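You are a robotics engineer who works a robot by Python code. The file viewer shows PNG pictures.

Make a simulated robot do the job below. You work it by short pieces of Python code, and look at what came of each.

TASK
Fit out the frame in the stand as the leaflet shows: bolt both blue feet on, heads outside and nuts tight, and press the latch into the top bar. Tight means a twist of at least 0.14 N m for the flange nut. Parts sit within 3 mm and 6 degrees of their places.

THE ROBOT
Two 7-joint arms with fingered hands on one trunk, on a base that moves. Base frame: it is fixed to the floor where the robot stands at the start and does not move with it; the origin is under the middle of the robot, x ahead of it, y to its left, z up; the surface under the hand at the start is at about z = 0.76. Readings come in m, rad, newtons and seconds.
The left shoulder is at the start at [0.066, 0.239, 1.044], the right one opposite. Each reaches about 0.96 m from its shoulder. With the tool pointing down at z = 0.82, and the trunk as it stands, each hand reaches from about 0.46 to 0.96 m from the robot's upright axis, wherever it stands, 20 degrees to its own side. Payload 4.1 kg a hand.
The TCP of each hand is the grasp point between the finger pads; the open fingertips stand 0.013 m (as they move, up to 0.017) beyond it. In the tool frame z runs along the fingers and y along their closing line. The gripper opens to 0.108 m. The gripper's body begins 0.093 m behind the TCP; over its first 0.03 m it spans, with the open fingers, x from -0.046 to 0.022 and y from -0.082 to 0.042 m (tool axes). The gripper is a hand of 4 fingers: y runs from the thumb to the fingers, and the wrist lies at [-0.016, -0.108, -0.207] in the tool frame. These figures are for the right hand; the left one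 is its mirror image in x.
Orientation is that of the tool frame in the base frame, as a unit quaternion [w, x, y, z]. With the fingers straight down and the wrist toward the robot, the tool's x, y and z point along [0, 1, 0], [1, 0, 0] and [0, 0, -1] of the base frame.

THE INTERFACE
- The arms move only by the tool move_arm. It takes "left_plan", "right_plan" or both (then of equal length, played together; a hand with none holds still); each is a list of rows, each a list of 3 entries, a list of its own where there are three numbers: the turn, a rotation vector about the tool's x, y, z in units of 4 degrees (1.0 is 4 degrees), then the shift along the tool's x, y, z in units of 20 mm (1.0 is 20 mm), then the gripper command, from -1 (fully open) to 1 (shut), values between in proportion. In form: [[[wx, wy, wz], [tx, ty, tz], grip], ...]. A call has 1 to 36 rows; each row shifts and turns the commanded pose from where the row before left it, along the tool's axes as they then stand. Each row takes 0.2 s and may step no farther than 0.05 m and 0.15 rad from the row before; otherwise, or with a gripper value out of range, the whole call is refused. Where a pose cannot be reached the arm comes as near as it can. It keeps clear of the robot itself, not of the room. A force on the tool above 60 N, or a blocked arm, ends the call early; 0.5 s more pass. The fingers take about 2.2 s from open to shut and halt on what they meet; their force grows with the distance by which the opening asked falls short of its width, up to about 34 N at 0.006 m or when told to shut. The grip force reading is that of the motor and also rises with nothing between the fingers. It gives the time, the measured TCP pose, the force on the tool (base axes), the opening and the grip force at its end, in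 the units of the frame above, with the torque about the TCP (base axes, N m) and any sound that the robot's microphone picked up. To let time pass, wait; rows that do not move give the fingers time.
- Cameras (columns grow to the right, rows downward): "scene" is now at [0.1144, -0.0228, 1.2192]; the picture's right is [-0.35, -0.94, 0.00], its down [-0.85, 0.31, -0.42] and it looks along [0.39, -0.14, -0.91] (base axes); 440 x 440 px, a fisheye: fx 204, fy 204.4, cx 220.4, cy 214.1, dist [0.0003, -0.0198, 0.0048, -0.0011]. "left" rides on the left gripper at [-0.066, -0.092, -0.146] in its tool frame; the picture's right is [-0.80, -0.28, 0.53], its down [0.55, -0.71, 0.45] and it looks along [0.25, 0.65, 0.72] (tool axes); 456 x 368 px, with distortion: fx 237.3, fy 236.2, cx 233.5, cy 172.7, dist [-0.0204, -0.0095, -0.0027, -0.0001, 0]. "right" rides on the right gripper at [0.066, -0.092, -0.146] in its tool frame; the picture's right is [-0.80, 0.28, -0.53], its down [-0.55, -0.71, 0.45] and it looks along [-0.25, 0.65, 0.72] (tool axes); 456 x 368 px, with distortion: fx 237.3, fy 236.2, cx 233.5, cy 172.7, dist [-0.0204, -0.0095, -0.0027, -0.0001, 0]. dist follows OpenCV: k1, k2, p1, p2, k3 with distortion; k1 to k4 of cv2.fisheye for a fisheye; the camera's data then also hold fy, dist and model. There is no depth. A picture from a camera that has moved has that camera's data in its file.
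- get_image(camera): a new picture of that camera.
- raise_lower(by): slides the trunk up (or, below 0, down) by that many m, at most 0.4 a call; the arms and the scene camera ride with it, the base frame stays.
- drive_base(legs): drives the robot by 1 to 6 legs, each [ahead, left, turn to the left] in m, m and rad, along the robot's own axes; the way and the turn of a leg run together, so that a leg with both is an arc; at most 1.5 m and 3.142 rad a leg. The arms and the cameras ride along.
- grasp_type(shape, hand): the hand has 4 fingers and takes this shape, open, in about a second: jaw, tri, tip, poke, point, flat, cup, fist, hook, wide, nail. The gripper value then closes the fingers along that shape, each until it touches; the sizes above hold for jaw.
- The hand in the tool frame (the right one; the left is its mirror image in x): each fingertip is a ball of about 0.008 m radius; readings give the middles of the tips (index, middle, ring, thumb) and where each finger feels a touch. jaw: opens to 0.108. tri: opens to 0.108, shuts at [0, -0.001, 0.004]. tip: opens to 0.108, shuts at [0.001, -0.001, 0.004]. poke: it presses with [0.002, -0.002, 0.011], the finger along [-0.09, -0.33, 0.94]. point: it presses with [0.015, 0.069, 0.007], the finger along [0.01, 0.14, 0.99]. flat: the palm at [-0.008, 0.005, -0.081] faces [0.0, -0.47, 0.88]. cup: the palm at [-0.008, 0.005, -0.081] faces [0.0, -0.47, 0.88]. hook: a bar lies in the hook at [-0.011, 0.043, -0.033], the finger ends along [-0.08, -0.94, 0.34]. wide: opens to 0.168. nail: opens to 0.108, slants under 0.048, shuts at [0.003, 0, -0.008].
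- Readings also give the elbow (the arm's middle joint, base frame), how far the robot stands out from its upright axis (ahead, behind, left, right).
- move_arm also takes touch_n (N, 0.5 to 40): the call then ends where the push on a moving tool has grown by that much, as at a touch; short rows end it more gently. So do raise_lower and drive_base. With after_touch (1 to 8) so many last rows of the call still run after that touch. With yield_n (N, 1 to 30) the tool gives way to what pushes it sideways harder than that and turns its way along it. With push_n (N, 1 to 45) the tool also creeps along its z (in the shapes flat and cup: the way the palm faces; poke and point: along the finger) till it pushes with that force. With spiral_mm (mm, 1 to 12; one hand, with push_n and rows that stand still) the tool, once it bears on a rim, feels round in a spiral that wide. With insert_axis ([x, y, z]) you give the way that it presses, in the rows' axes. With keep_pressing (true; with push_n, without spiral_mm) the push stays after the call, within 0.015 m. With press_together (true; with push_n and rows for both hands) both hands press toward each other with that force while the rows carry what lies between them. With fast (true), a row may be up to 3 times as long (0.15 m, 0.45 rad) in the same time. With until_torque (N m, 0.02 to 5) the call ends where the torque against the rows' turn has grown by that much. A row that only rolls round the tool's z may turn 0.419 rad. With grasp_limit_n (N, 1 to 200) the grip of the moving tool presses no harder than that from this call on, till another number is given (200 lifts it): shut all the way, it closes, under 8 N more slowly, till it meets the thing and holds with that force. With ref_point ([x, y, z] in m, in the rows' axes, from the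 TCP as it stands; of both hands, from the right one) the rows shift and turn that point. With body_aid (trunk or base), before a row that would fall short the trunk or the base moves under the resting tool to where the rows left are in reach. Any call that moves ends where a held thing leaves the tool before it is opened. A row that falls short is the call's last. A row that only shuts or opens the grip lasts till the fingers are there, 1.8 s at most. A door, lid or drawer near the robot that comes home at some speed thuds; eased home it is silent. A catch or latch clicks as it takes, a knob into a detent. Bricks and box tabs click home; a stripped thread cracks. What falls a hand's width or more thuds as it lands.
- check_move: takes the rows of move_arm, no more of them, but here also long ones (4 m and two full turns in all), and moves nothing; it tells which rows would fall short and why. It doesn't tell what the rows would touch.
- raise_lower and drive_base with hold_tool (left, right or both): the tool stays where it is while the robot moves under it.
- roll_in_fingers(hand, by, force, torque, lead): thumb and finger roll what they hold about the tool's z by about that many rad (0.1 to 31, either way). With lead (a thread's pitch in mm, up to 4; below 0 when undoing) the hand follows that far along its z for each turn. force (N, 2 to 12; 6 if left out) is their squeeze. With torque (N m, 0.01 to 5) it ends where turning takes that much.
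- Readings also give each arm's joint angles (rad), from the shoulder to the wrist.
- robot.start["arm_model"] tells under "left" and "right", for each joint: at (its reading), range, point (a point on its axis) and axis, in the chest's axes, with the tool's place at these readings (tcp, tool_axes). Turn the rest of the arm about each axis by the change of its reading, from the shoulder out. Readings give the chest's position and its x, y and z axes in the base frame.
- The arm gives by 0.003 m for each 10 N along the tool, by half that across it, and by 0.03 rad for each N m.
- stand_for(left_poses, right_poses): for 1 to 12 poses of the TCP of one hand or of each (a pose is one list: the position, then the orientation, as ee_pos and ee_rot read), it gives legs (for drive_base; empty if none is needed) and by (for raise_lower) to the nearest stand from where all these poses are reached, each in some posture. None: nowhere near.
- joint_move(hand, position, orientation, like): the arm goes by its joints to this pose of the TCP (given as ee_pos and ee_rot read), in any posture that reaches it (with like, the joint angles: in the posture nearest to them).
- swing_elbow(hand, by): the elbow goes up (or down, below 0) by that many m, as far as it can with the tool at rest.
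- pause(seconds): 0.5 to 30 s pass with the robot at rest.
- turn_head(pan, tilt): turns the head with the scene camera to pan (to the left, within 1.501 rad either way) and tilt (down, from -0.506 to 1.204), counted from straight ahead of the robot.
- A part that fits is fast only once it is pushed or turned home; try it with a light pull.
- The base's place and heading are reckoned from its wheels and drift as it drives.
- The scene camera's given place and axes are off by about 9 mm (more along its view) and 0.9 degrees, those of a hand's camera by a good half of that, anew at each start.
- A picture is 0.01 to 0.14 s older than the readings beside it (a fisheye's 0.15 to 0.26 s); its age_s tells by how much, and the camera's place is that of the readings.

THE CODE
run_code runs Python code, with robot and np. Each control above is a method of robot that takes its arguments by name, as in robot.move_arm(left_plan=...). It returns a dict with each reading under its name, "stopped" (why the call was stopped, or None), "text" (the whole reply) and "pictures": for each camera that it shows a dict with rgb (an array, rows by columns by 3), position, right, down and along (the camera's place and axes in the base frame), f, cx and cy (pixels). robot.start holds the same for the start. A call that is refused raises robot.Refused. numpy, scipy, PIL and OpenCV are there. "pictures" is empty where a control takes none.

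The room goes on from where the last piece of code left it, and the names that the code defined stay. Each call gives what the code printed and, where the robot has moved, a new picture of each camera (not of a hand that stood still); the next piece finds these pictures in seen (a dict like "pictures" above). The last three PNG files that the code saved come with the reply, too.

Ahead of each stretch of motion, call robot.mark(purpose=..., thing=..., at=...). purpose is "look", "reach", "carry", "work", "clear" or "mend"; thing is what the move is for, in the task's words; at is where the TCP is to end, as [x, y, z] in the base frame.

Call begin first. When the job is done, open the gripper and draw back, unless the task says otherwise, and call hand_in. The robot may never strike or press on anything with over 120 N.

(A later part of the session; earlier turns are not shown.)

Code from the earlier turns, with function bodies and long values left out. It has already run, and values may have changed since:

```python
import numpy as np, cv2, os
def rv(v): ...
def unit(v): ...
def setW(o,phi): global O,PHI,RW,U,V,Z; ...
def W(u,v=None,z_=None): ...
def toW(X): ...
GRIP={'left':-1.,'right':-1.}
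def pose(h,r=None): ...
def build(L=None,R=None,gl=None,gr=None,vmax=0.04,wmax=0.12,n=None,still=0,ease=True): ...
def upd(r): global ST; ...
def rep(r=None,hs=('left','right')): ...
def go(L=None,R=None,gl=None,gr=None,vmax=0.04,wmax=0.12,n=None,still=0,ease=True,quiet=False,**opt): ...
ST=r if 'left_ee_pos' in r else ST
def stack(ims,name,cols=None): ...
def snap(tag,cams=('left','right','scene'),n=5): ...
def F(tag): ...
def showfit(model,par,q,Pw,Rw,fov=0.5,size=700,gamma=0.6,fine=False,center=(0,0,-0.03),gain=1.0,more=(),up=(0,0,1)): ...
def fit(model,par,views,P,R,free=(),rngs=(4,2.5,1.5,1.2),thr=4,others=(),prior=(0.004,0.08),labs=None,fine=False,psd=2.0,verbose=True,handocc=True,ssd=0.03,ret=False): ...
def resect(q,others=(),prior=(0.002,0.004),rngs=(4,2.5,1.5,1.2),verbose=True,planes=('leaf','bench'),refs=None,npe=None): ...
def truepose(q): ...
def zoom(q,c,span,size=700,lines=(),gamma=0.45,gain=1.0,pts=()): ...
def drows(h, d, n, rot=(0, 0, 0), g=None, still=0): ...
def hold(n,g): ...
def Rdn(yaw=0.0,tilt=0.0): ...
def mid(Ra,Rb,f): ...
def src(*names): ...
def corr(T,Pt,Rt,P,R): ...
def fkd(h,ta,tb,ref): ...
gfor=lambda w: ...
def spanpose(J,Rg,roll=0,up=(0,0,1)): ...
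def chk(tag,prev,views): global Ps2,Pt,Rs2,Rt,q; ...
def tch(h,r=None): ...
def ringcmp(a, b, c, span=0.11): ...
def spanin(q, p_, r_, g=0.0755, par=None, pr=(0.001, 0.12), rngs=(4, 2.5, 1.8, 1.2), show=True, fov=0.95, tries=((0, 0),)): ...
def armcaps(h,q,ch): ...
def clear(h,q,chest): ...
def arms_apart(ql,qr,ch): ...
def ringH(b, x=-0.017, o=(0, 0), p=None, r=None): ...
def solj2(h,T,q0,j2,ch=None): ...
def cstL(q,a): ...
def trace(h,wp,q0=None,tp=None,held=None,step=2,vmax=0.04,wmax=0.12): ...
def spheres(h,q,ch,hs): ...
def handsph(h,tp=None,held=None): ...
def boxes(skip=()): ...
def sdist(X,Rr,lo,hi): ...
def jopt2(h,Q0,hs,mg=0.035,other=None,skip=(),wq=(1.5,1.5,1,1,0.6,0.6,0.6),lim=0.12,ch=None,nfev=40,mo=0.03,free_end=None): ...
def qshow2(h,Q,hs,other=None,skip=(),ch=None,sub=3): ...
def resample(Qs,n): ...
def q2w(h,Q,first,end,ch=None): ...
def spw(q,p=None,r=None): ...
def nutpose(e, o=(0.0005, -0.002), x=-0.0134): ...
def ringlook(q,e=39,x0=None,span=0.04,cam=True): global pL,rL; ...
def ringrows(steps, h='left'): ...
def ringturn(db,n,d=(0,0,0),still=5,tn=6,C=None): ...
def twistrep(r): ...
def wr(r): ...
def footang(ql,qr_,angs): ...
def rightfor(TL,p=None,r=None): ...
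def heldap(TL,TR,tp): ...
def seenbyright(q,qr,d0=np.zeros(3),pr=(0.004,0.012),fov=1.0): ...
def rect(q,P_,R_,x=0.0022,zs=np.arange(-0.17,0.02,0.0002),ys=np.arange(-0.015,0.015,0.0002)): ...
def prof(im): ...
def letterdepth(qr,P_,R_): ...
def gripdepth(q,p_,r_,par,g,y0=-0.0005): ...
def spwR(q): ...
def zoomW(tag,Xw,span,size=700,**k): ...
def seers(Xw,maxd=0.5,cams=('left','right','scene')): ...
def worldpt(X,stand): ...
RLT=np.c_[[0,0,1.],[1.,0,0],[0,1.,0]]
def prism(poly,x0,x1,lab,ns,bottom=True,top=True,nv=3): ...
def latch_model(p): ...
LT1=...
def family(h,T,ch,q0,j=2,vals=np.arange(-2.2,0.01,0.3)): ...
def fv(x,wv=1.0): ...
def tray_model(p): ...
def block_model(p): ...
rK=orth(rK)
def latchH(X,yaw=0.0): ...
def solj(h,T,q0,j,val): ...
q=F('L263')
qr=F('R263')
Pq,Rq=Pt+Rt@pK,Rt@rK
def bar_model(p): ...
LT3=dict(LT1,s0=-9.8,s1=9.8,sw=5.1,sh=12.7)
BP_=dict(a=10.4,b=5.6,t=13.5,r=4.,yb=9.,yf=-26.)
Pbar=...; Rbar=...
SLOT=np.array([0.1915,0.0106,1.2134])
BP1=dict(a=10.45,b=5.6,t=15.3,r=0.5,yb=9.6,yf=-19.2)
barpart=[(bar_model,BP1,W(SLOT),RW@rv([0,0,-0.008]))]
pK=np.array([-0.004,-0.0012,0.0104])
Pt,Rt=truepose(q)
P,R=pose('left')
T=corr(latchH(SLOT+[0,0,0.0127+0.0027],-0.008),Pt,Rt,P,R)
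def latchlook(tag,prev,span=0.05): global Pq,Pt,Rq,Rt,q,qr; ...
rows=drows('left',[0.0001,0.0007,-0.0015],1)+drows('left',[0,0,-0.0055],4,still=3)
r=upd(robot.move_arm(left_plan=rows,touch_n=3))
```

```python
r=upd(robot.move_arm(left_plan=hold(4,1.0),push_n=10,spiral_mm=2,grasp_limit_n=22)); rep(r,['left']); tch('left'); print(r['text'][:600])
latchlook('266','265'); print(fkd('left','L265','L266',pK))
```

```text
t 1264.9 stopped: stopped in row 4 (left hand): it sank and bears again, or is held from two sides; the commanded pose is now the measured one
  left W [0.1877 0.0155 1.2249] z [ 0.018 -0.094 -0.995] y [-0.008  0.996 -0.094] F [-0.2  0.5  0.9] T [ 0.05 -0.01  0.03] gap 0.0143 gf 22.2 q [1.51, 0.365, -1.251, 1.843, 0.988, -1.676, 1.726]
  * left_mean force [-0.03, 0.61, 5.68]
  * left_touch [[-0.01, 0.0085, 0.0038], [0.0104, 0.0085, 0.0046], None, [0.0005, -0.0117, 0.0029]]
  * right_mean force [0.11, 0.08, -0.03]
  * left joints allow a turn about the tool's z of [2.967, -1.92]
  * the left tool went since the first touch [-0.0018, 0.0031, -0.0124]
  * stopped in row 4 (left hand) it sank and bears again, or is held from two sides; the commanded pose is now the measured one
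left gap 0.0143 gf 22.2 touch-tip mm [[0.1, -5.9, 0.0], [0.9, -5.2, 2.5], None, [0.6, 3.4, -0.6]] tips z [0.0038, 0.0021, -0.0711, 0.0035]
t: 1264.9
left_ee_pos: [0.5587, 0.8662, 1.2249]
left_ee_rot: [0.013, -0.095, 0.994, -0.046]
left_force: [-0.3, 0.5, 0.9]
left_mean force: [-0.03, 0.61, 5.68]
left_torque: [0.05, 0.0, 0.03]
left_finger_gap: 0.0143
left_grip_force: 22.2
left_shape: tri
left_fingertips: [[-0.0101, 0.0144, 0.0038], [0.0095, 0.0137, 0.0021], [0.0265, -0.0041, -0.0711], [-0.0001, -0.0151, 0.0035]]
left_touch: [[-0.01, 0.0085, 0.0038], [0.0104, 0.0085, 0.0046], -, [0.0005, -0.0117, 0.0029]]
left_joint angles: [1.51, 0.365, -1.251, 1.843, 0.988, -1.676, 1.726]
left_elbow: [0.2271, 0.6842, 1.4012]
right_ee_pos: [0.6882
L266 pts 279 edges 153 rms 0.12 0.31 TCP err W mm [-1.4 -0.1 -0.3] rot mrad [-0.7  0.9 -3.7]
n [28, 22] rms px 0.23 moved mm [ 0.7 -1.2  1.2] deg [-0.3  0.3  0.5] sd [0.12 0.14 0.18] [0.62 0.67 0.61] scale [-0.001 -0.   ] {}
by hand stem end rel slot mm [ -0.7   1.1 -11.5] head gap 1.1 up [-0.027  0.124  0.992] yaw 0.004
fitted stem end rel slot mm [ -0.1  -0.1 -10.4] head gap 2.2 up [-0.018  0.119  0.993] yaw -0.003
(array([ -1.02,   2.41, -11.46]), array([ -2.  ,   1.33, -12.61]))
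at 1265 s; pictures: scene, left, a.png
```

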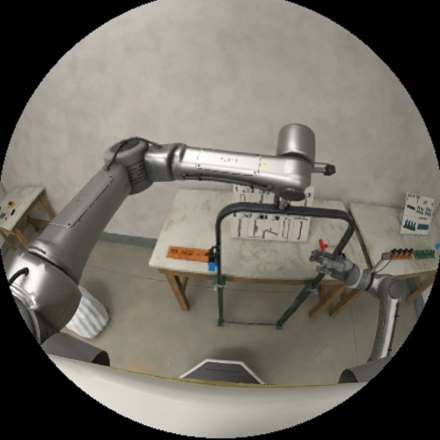

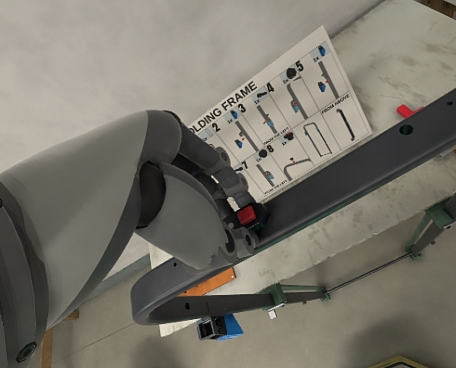

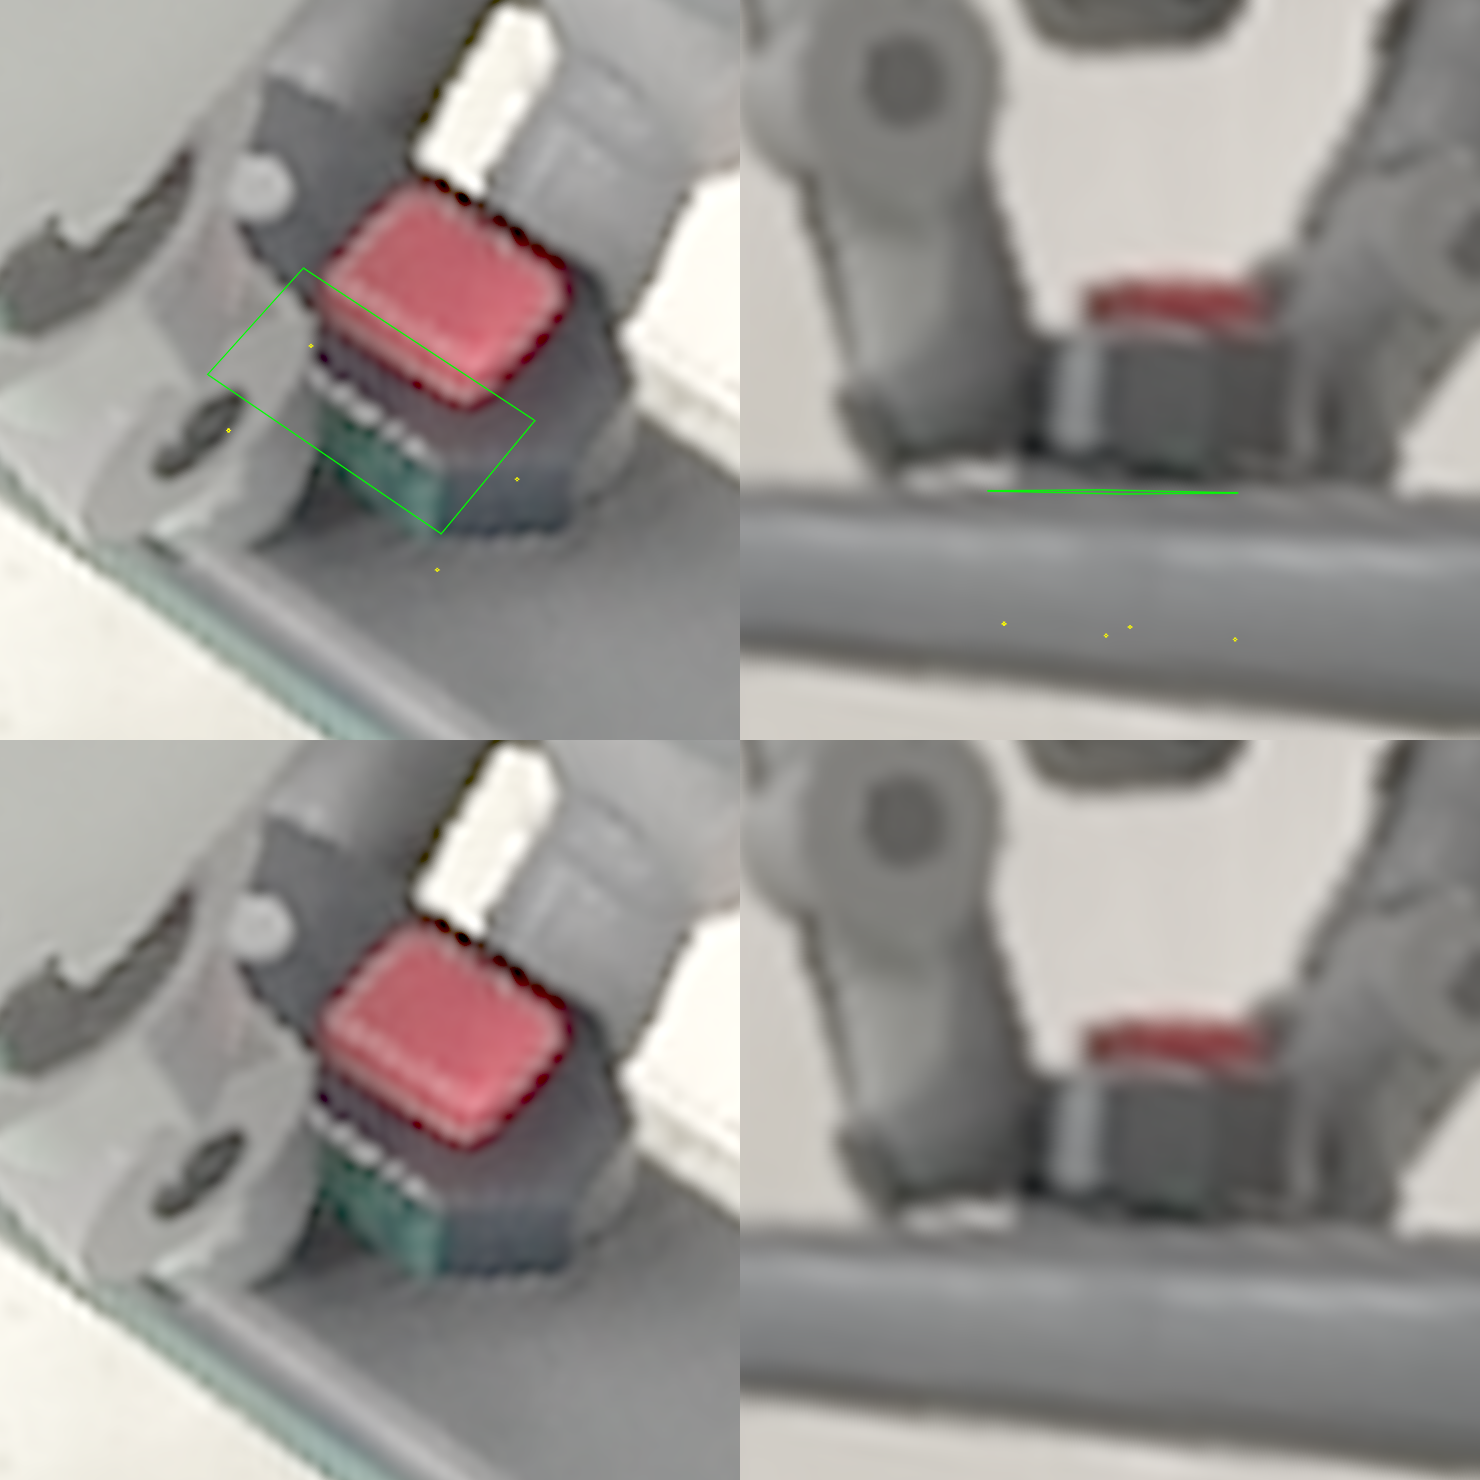

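```python
fd=unit(np.array([0.09,-0.33,0.94])); pk_=np.array([-0.002,-0.002,0.011])
R0_=Rdn(0,0); B=rv(unit(np.cross(R0_@fd,-Z))*np.arccos((R0_@fd)@-Z)); Rpk=B@R0_
def pokeH(X): return W(X)-Rpk@pk_,Rpk
Xp=SLOT+[-0.0075,0,0.0104]
Tp1=pokeH(Xp+[0,0,0.028]); P,R=pose('left'); print(toW(Tp1[0]),(RW.T@Rpk).round(2))
g30=gfor(0.03)
rows=hold(1,gfor(0.021))+hold(1,g30)+build(L=[(P+[0,0,0.012],R),(P+[0,0,0.022],mid(R,Rpk,0.3)),Tp1],gl=g30,wmax=0.1)['left_plan']
r=upd(robot.move_arm(left_plan=rows)); GRIP['left']=g30; rep(r,['left'])
def latchseat(tag,init=0.001):
    global q,qr
    snap(tag,cams=('left','right'),n=10); q=F('L'+tag); qr=F('R'+tag); resect(q); qr['e']=F('R263')['e'].copy()
    P2,R2,_,_=fit(latch_model,LT3,[(q,None),(qr,None)],W(SLOT+[0,0,init]),RW@rv([0,0,-0.008])@RLT,fine=True,rngs=(3,2,1.5,1.2),prior=(0.001,0.05),ssd=0.003,others=[(bar_model(BP1)[3],*barpart[0][2:])])
    print('head rel slot mm',((toW(P2)-SLOT)*1000).round(1),'up',(RW.T@R2[:,0]).round(3),'yaw',round((RW.T@R2[:,1])[1],3))
    c=W(SLOT+[0,0,0.006])
    stack([showfit(latch_model,LT3,q_,P2,R2,0.06/np.linalg.norm(c-q_['position']),740,center=(0.005,0,0),fine=True,gamma=0.5) for q_ in(q,qr)]+[zoom(q_,c,0.06,size=740,gamma=0.5,gain=1.1) for q_ in(q,qr)],'a.png',2); return P2,R2
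P2,R2=latchseat('267')
```

```text
[0.181  0.0089 1.2626] [[-1.   -0.02  0.09]
 [ 0.02  0.94  0.33]
 [-0.09  0.33 -0.94]]
t 1268.3 stopped: None
  left W [0.1813 0.0069 1.2617] z [ 0.091  0.326 -0.941] y [-0.014  0.945  0.326] F [-0.3 -1.1 -0.4] T [0.04 0.03 0.02] gap 0.0302 gf 0.1 q [1.532, 0.415, -1.408, 2.086, 0.559, -1.758, 1.957]
  * left joints allow a turn about the tool's z of [1.571, -1.047]
L267 pts 325 edges 49 rms 0.13 0.14 TCP err W mm [0.9 0.2 0.6] rot mrad [2.6 3.3 2.2]
n [58, 82] rms px 0.24 moved mm [ 1.6  0.2 -0.1] deg [1.1 1.1 0.5] sd [0.1  0.09 0.06] [0.57 0.42 0.28] scale [-0.002  0.001] {}
head rel slot mm [1.6 0.2 0.9] up [ 0.008 -0.02   1.   ] yaw 0.012
at 1268 s; pictures: scene, left, a.png
```

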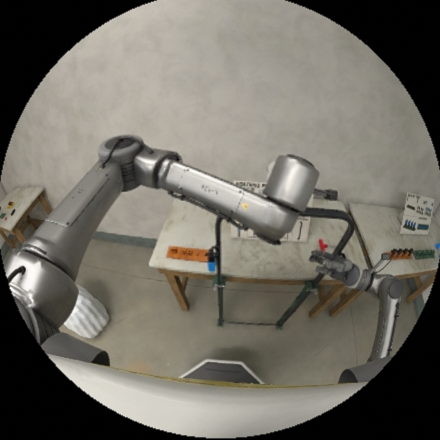

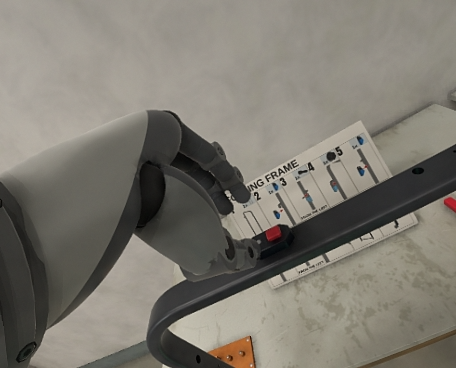

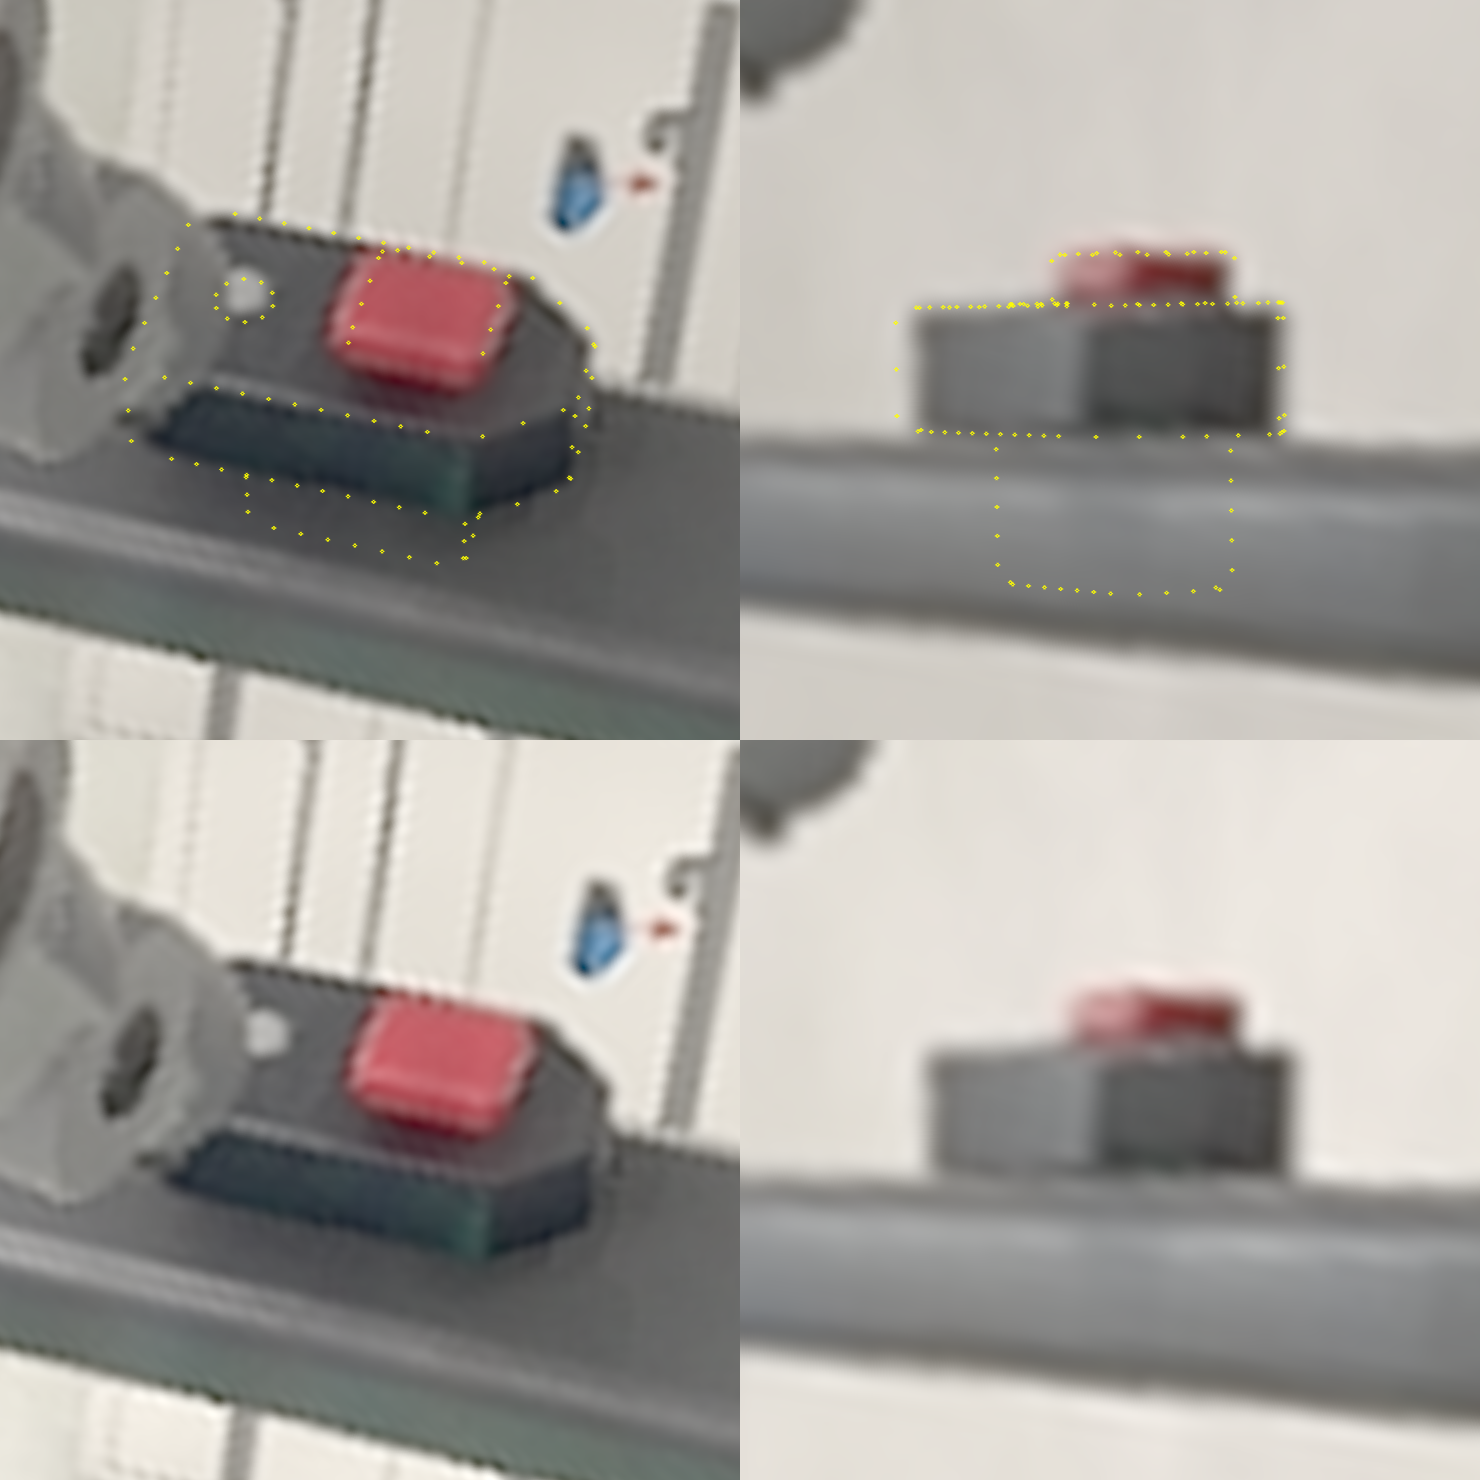

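```python
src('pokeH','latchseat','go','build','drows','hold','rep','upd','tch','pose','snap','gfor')
print(GRIP, Xp, toW(Xp) if False else '', Rpk)
print(list(ST.keys()))
```

```text
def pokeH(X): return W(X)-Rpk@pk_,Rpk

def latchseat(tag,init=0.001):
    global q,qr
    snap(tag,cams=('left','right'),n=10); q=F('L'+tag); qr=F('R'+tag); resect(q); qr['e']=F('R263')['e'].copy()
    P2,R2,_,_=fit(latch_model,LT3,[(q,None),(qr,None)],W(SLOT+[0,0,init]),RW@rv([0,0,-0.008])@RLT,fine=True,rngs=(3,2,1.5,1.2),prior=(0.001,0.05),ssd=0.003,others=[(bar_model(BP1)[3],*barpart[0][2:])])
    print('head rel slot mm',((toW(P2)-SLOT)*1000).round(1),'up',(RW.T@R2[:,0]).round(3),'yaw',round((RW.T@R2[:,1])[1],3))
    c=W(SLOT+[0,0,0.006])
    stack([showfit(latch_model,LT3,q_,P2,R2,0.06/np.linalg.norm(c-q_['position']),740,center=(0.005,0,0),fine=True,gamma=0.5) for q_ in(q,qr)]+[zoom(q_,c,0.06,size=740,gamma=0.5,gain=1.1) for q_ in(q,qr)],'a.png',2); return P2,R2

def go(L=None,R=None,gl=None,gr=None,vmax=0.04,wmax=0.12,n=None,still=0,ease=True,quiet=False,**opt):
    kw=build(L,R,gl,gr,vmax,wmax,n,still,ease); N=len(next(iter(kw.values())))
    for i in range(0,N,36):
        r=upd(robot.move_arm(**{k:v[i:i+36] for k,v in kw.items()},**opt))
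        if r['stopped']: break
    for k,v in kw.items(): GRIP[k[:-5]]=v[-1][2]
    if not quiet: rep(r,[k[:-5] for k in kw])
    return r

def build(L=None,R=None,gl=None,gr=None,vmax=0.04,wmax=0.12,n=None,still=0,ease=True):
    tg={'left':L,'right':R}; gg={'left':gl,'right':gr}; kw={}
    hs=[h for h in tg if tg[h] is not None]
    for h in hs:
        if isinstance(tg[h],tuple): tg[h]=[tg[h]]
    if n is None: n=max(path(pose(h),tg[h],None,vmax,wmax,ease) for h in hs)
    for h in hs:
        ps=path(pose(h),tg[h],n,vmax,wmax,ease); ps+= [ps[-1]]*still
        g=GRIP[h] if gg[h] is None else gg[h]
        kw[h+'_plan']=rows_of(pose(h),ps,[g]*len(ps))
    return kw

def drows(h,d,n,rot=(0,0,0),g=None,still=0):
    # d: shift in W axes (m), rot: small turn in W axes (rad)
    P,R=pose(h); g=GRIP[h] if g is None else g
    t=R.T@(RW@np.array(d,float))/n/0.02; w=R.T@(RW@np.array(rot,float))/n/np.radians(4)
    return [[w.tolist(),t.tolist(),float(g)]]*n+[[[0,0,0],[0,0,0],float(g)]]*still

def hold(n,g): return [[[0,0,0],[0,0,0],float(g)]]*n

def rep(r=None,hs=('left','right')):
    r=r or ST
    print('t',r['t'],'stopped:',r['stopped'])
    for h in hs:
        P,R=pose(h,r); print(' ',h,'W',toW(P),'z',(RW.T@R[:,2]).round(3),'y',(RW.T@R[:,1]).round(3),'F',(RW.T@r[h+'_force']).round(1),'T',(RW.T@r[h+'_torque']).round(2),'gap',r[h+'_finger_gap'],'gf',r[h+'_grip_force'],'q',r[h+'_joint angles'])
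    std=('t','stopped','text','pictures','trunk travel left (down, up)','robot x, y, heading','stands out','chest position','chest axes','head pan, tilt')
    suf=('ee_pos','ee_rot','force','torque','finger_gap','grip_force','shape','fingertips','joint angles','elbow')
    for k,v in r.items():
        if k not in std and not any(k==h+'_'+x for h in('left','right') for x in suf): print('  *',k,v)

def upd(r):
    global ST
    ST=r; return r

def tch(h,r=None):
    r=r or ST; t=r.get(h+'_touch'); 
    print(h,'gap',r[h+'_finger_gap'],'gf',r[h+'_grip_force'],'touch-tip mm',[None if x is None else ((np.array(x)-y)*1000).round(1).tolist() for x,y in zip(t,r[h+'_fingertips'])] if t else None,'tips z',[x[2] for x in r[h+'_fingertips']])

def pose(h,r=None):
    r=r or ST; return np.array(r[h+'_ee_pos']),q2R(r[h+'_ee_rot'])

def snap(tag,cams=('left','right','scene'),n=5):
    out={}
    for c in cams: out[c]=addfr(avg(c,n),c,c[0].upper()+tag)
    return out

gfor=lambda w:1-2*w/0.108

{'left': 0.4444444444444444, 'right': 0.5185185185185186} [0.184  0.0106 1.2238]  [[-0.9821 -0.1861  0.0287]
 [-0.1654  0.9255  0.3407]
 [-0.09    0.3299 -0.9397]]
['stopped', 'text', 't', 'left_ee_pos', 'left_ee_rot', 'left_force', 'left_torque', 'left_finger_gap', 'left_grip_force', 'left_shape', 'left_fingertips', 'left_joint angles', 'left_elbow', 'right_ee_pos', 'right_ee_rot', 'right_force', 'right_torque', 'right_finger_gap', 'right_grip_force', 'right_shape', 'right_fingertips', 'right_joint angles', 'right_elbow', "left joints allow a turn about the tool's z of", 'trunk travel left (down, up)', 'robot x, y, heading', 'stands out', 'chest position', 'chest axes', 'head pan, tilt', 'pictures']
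at 1268 s; pictures: none, as the robot has not moved
```

```python
rep(); print(pk_, ST['left_fingertips'])
P,R=pokeH(Xp); print(toW(P), (RW.T@R).round(3))
print(RW.round(3))
snap('267b')
from PIL import Image
ims=[Image.fromarray(np.clip(F(k+'267b')['rgb'],0,255).astype(np.uint8)) for k in 'LRS']
w=sum(i.width for i in ims); h=max(i.height for i in ims)
o=Image.new('RGB',(w,h)); x=0
for i in ims: o.paste(i,(x,0)); x+=i.width
o=o.resize((int(w*1.4),int(h*1.4)),Image.LANCZOS); o.save('b.png')
```

```text
t 1268.3 stopped: None
  left W [0.1813 0.0069 1.2617] z [ 0.091  0.326 -0.941] y [-0.014  0.945  0.326] F [-0.3 -1.1 -0.4] T [0.04 0.03 0.02] gap 0.0302 gf 0.1 q [1.532, 0.415, -1.408, 2.086, 0.559, -1.758, 1.957]
  right W [ 0.2912 -0.1364  1.1687] z [-0.94 -0.02  0.34] y [-0.232  0.768 -0.597] F [-0.1 -1.1 -0.7] T [ 0.01 -0.    0.01] gap 0.0246 gf 0.0 q [-0.208, 0.431, 0.311, 2.267, 1.791, -1.213, 1.384]
  * left joints allow a turn about the tool's z of [1.571, -1.047]
[-0.002 -0.002  0.011] [[-0.0088, 0.0232, 0.0042], [0.0099, 0.0216, 0.0041], [0.0278, -0.0083, -0.0601], [0.0004, -0.0245, 0.0028]]
[0.181  0.0089 1.2346] [[-0.996 -0.015  0.09 ]
 [ 0.015  0.944  0.33 ]
 [-0.09   0.33  -0.94 ]]
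[[ 0.983 -0.181  0.   ]
 [ 0.181  0.983  0.   ]
 [ 0.     0.     1.   ]]
at 1268 s; pictures: b.png
```

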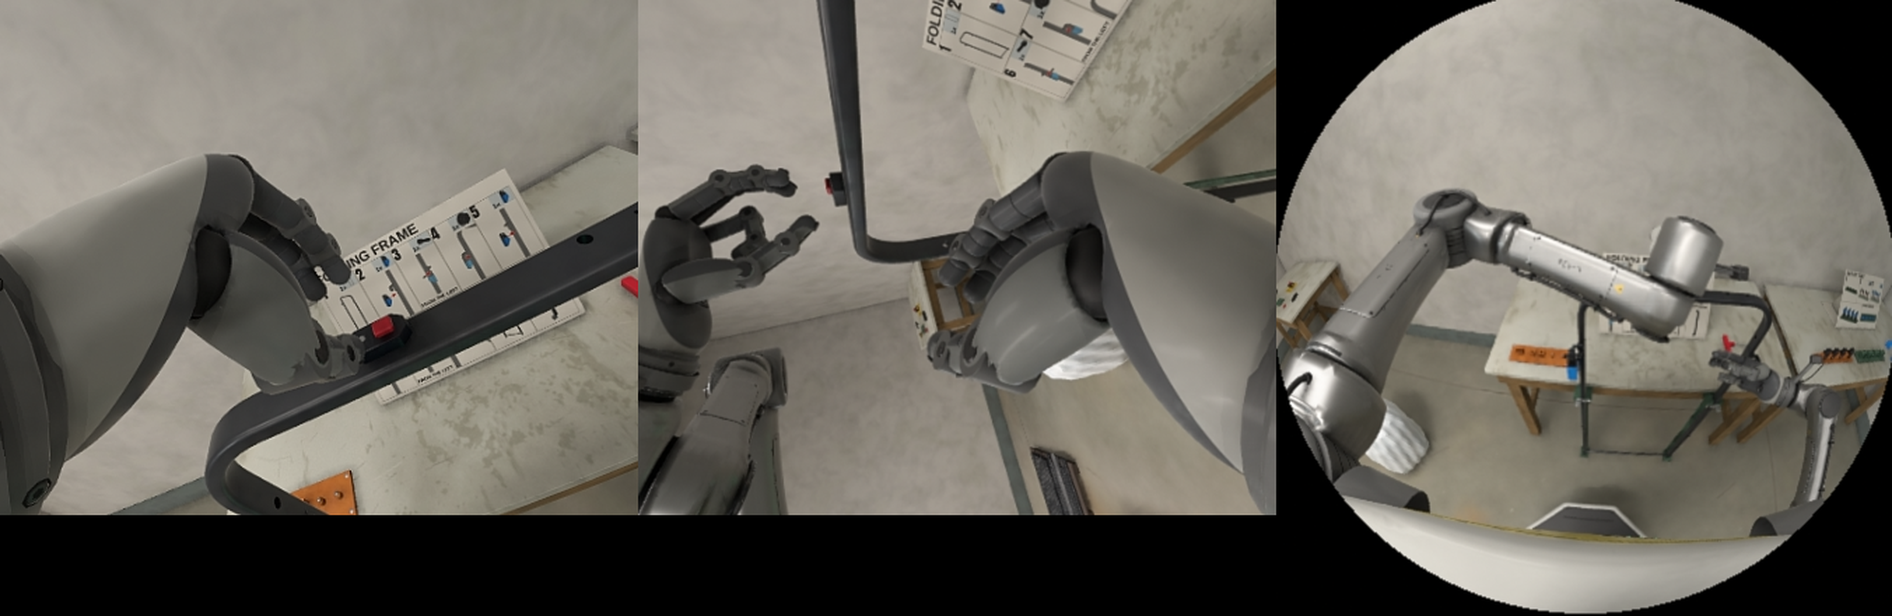

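```python
Pp,Rp_=pokeH(Xp)
robot.mark(purpose='work',thing='latch',at=[float(x) for x in Pp])
r=upd(robot.grasp_type(shape='poke',hand='left')); rep(r,['left']); print(r['text'][:1500]); print(r['left_fingertips'])
GRIP['left']=-1.0
snap('268',cams=('left','right'))
c=W(SLOT+[0,0,0.025])
stack([zoom(F(k+'268'),c,0.12,size=740,gamma=0.6,gain=1.1) for k in 'LR'],'a.png',2)
```

```text
t 1269.9 stopped: None
  left W [0.1816 0.0068 1.2619] z [ 0.089  0.326 -0.941] y [-0.014  0.945  0.326] F [ 0.5 -0.8 -0.1] T [0.01 0.02 0.01] gap 0.0 gf 0.1 q [1.534, 0.415, -1.408, 2.086, 0.56, -1.758, 1.957]
t: 1269.9
left_ee_pos: [0.5543, 0.8565, 1.2619]
left_ee_rot: [0.03, -0.089, 0.981, 0.169]
left_force: [0.6, -0.7, -0.1]
left_torque: [0.01, 0.02, 0.01]
left_finger_gap: 0.0
left_grip_force: 0.1
left_shape: poke
left_fingertips: [[-0.0035, 0.0038, 0.0036], [0.0105, -0.0037, -0.0453], [0.0271, -0.0069, -0.0549], [-0.0077, -0.0016, -0.0434]]
left_joint angles: [1.534, 0.415, -1.408, 2.086, 0.56, -1.758, 1.957]
left_elbow: [0.2091, 0.677, 1.4141]
right_ee_pos: [0.6882, 0.7354, 1.1687]
right_ee_rot: [0.74, -0.136, -0.557, 0.352]
right_force: [-0.3, -0.4, -0.1]
right_torque: [-0.01, 0.02, 0.0]
right_finger_gap: 0.0246
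right_grip_force: 0.2
right_shape: tri
right_fingertips: [[0.0098, 0.0212, 0.0045], [-0.0083, 0.0206, 0.0047], [-0.0272, -0.0072, -0.0604], [-0.0013, -0.0217, 0.0033]]
right_joint angles: [-0.208, 0.431, 0.311, 2.267, 1.791, -1.213, 1.384]
right_elbow: [0.9425, 0.3571, 1.0546]
trunk travel left (down, up): [-0.903, 0.037]
robot x, y, heading: [0.5471, 0.2607, 1.766]
stands out: [0.623, 0.289, 0.321, 0.502]
chest position: [0.5465, 0.2652, 1.396]
chest axes: [[-0.1927, 0.9812, -0.003], [-0.9812, -0.1927, 0.0015], [0.0009, 0.0032, 1.0]]
head pan, tilt: [0.101, 0.749]
[[-0.0035, 0.0038, 0.0036], [0.0105, -0.0037, -0.0453], [0.0271, -0.0069, -0.0549], [-0.0077, -0.0016, -0.0434]]
at 1270 s; pictures: scene, left, a.png
```

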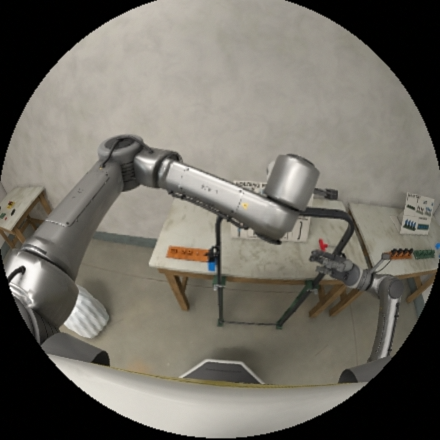

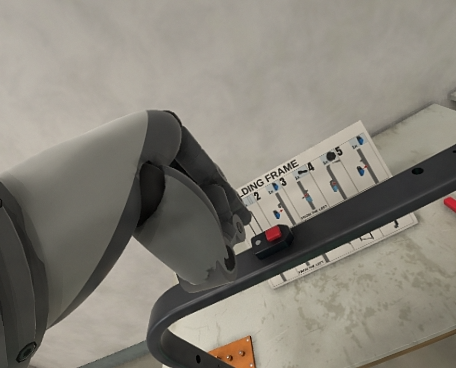

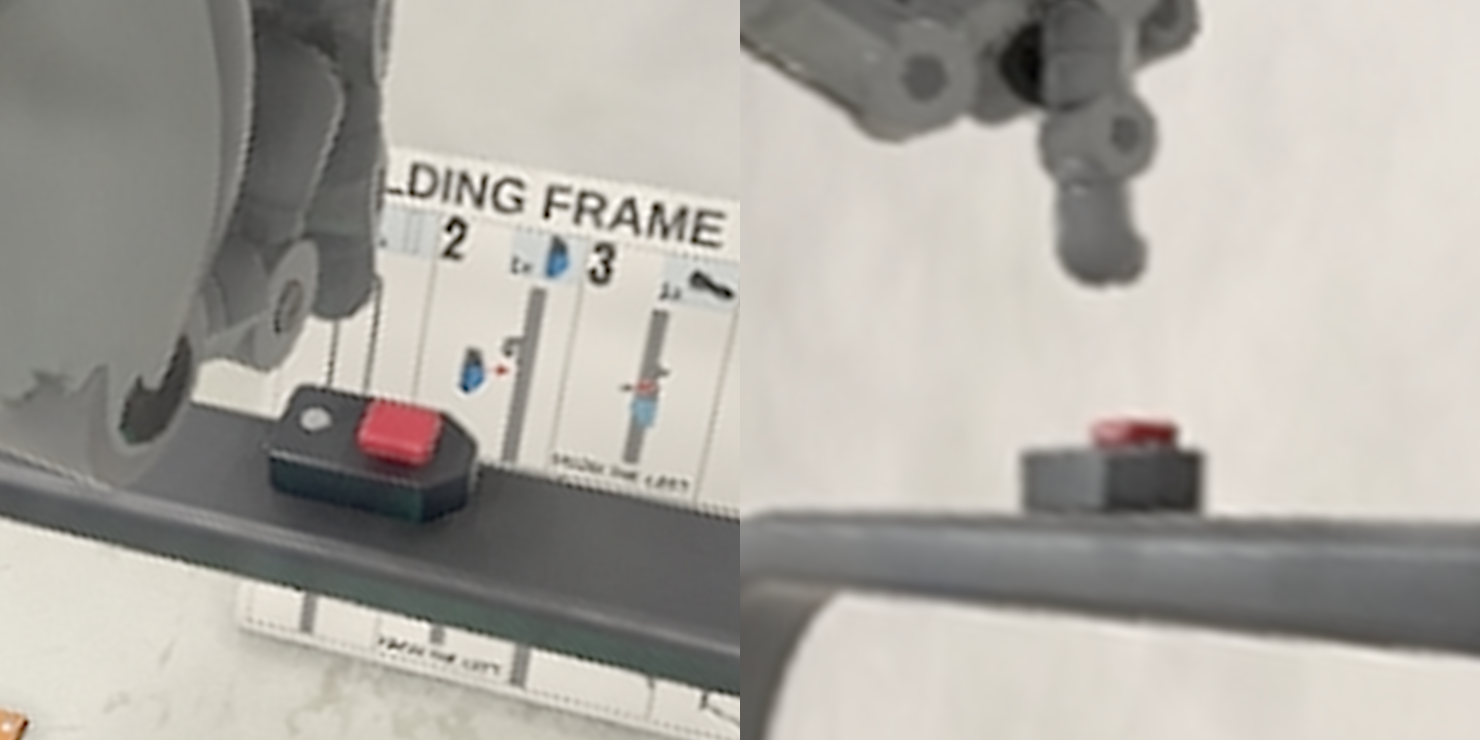

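```python
Pt=W(np.array([0.1804,0.0058,1.2385]))
r=go(L=(Pt,Rpk),n=4)
snap('269',cams=('left','right'))
c=W(SLOT+[0,0,0.012])
stack([zoom(F(k+'269'),c,0.07,size=740,gamma=0.6,gain=1.1) for k in 'LR'],'a.png',2)
P,R=pose('left'); print('tip centre',toW(P+R@np.array(ST['left_fingertips'][0])))
```

```text
t 1271.2 stopped: None
  left W [0.1797 0.0061 1.2389] z [ 0.088  0.332 -0.939] y [-0.012  0.943  0.332] F [1.1 0.1 0. ] T [ 0.02 -0.   -0.03] gap 0.0 gf 0.0 q [1.496, 0.408, -1.447, 2.086, 0.503, -1.751, 1.97]
  * left joints allow a turn about the tool's z of [3.142, -1.047]
tip centre [0.1821 0.0087 1.2355]
at 1271 s; pictures: scene, left, a.png
```

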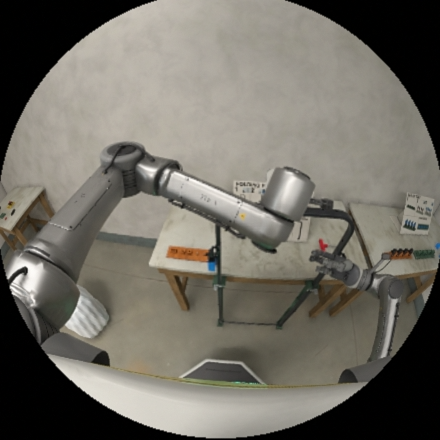

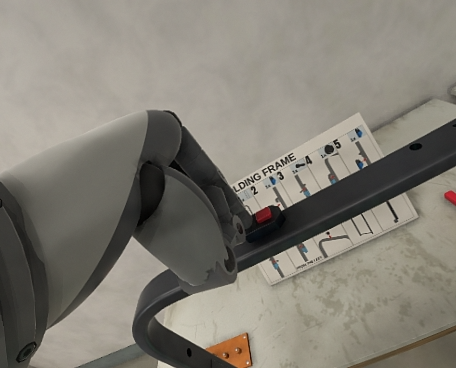

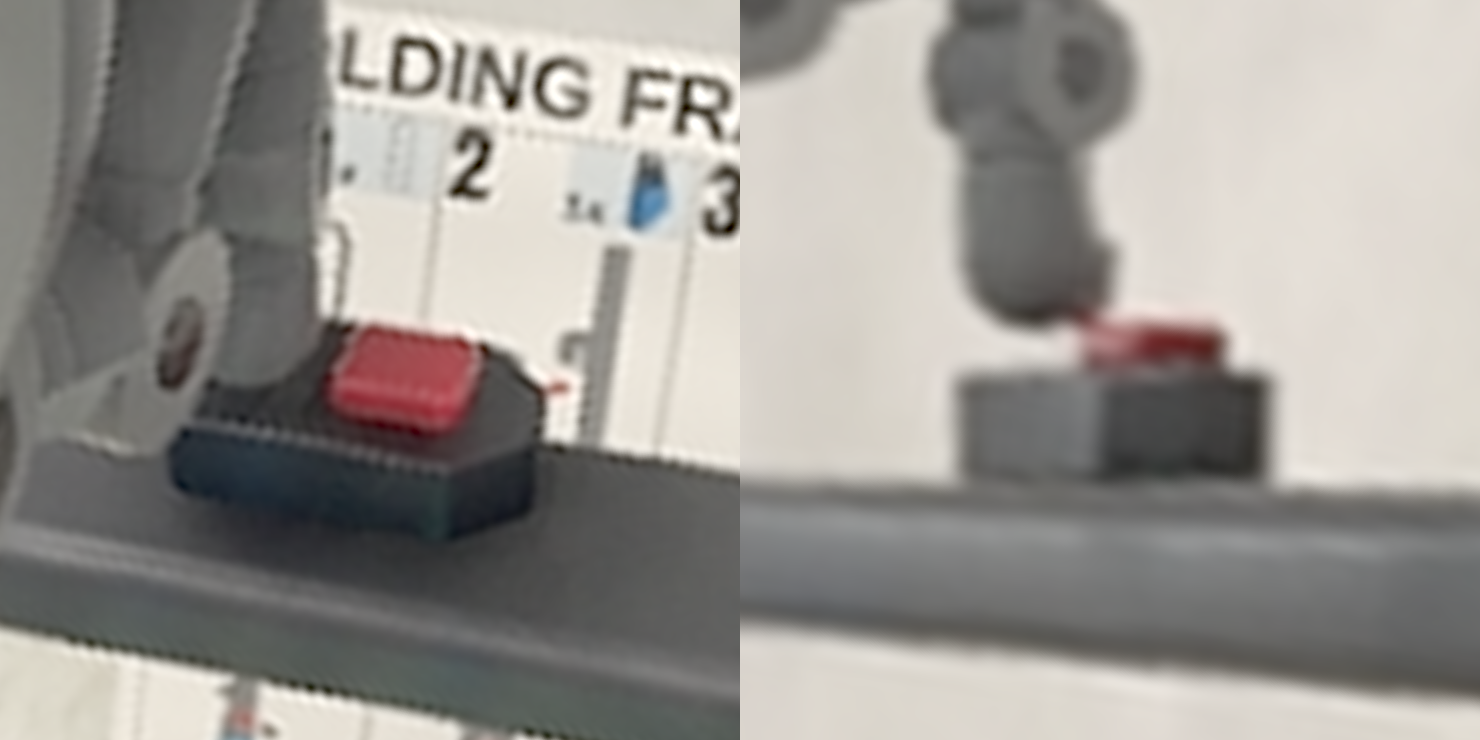

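```python
print(ST['left_fingertips'])
rows=drows('left',[0.0022,0.0012,-0.003],2)+hold(10,GRIP['left'])
r=upd(robot.move_arm(left_plan=rows,push_n=18)); rep(r,['left'])
print([l for l in r['text'].split('\n') if not l.startswith(('right_','left_ee','left_joint','chest','stands','trunk','head','robot'))])
P,R=pose('left'); print('tip centre',toW(P+R@np.array(ST['left_fingertips'][0])))
snap('270',cams=('left','right'))
c=W(SLOT+[0,0,0.012])
stack([zoom(F(k+'270'),c,0.07,size=740,gamma=0.6,gain=1.1) for k in 'LR'],'a.png',2)
```

```text
[[-0.0021, 0.0013, 0.0043], [0.0096, -0.0039, -0.0502], [0.0272, -0.0089, -0.0595], [-0.0063, -0.0031, -0.0456]]
t 1273.8 stopped: None
  left W [0.1801 0.0063 1.2375] z [ 0.096  0.343 -0.934] y [-0.018  0.939  0.343] F [-5.4  0.5 17.4] T [ 0.14 -0.04  0.04] gap 0.0 gf 0.3 q [1.487, 0.4, -1.452, 2.073, 0.482, -1.747, 1.974]
  * left_mean force [-4.28, -0.86, 18.38]
  * left_touch [[-0.0054, 0.0042, 0.0111], None, None, None]
  * right_mean force [0.08, 0.08, 0.06]
  * left joints allow a turn about the tool's z of [1.745, -1.047]
  * heard snap
['t: 1273.8', 'left_force: [-5.4, -0.5, 17.4]', 'left_mean force: [-4.28, -0.86, 18.38]', 'left_torque: [0.14, -0.01, 0.04]', 'left_finger_gap: 0.0', 'left_grip_force: 0.3', 'left_shape: poke', 'left_fingertips: [[-0.0015, -0.0001, 0.0032], [0.0096, -0.0039, -0.0502], [0.0272, -0.0089, -0.0595], [-0.0063, -0.0031, -0.0456]]', 'left_touch: [[-0.0054, 0.0042, 0.0111], -, -, -]', 'left_elbow: [0.2101, 0.6783, 1.3873]', "left joints allow a turn about the tool's z of: [1.745, -1.047]", 'heard: snap']
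tip centre [0.1819 0.0072 1.2346]
at 1274 s; pictures: scene, a.png
```

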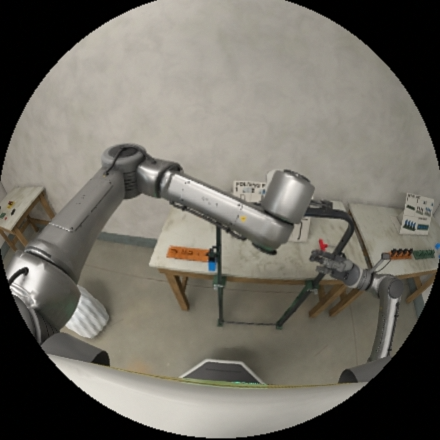

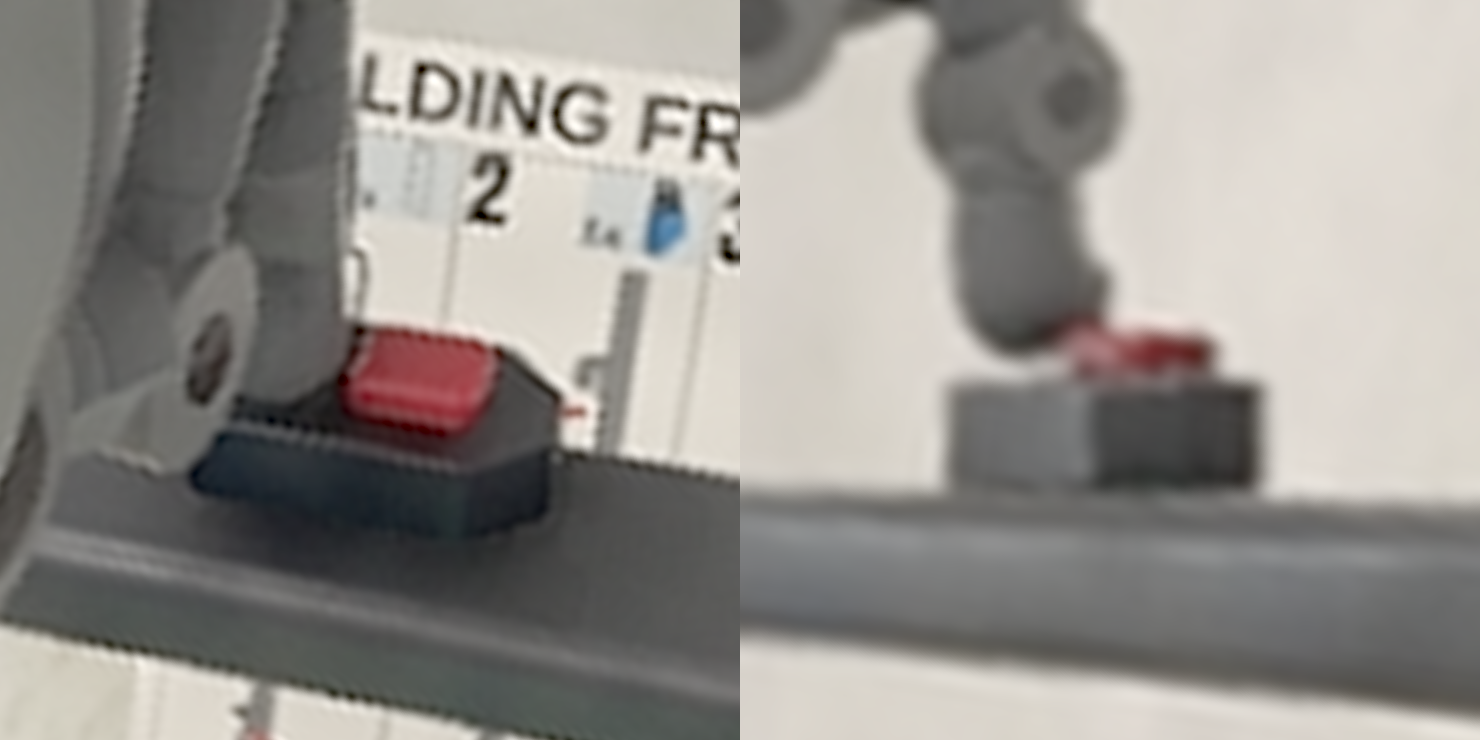

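```python
Pt=W(np.array([0.175,-0.005,1.275]))
robot.mark(purpose='clear',thing='latch',at=[float(x) for x in Pt])
r=go(L=[(W(np.array([0.180,0.006,1.252])),Rpk),(Pt,Rpk)],n=5)
P2,R2=latchseat('271',init=0.0005)
```

```text
t 1275.2 stopped: None
  left W [ 0.1769 -0.002   1.2652] z [ 0.086  0.319 -0.944] y [-0.015  0.948  0.319] F [-0.5  0.1  0.6] T [0.01 0.01 0.  ] gap 0.0 gf 0.1 q [1.515, 0.415, -1.381, 2.119, 0.565, -1.799, 1.946]
  * left joints allow a turn about the tool's z of [1.571, -1.047]
L271 pts 313 edges 74 rms 0.13 0.14 TCP err W mm [ 0.5 -0.8  0.2] rot mrad [0.6 3.6 1.9]
n [86, 77] rms px 0.27 moved mm [ 1.4  1.7 -0.6] deg [0.5 1.4 0.4] sd [0.09 0.09 0.06] [0.43 0.4  0.3 ] scale [-0.001 -0.002] {}
head rel slot mm [ 1.4  1.7 -0.1] up [ 0.007 -0.025  1.   ] yaw 0.0
at 1275 s; pictures: scene, left, a.png
```

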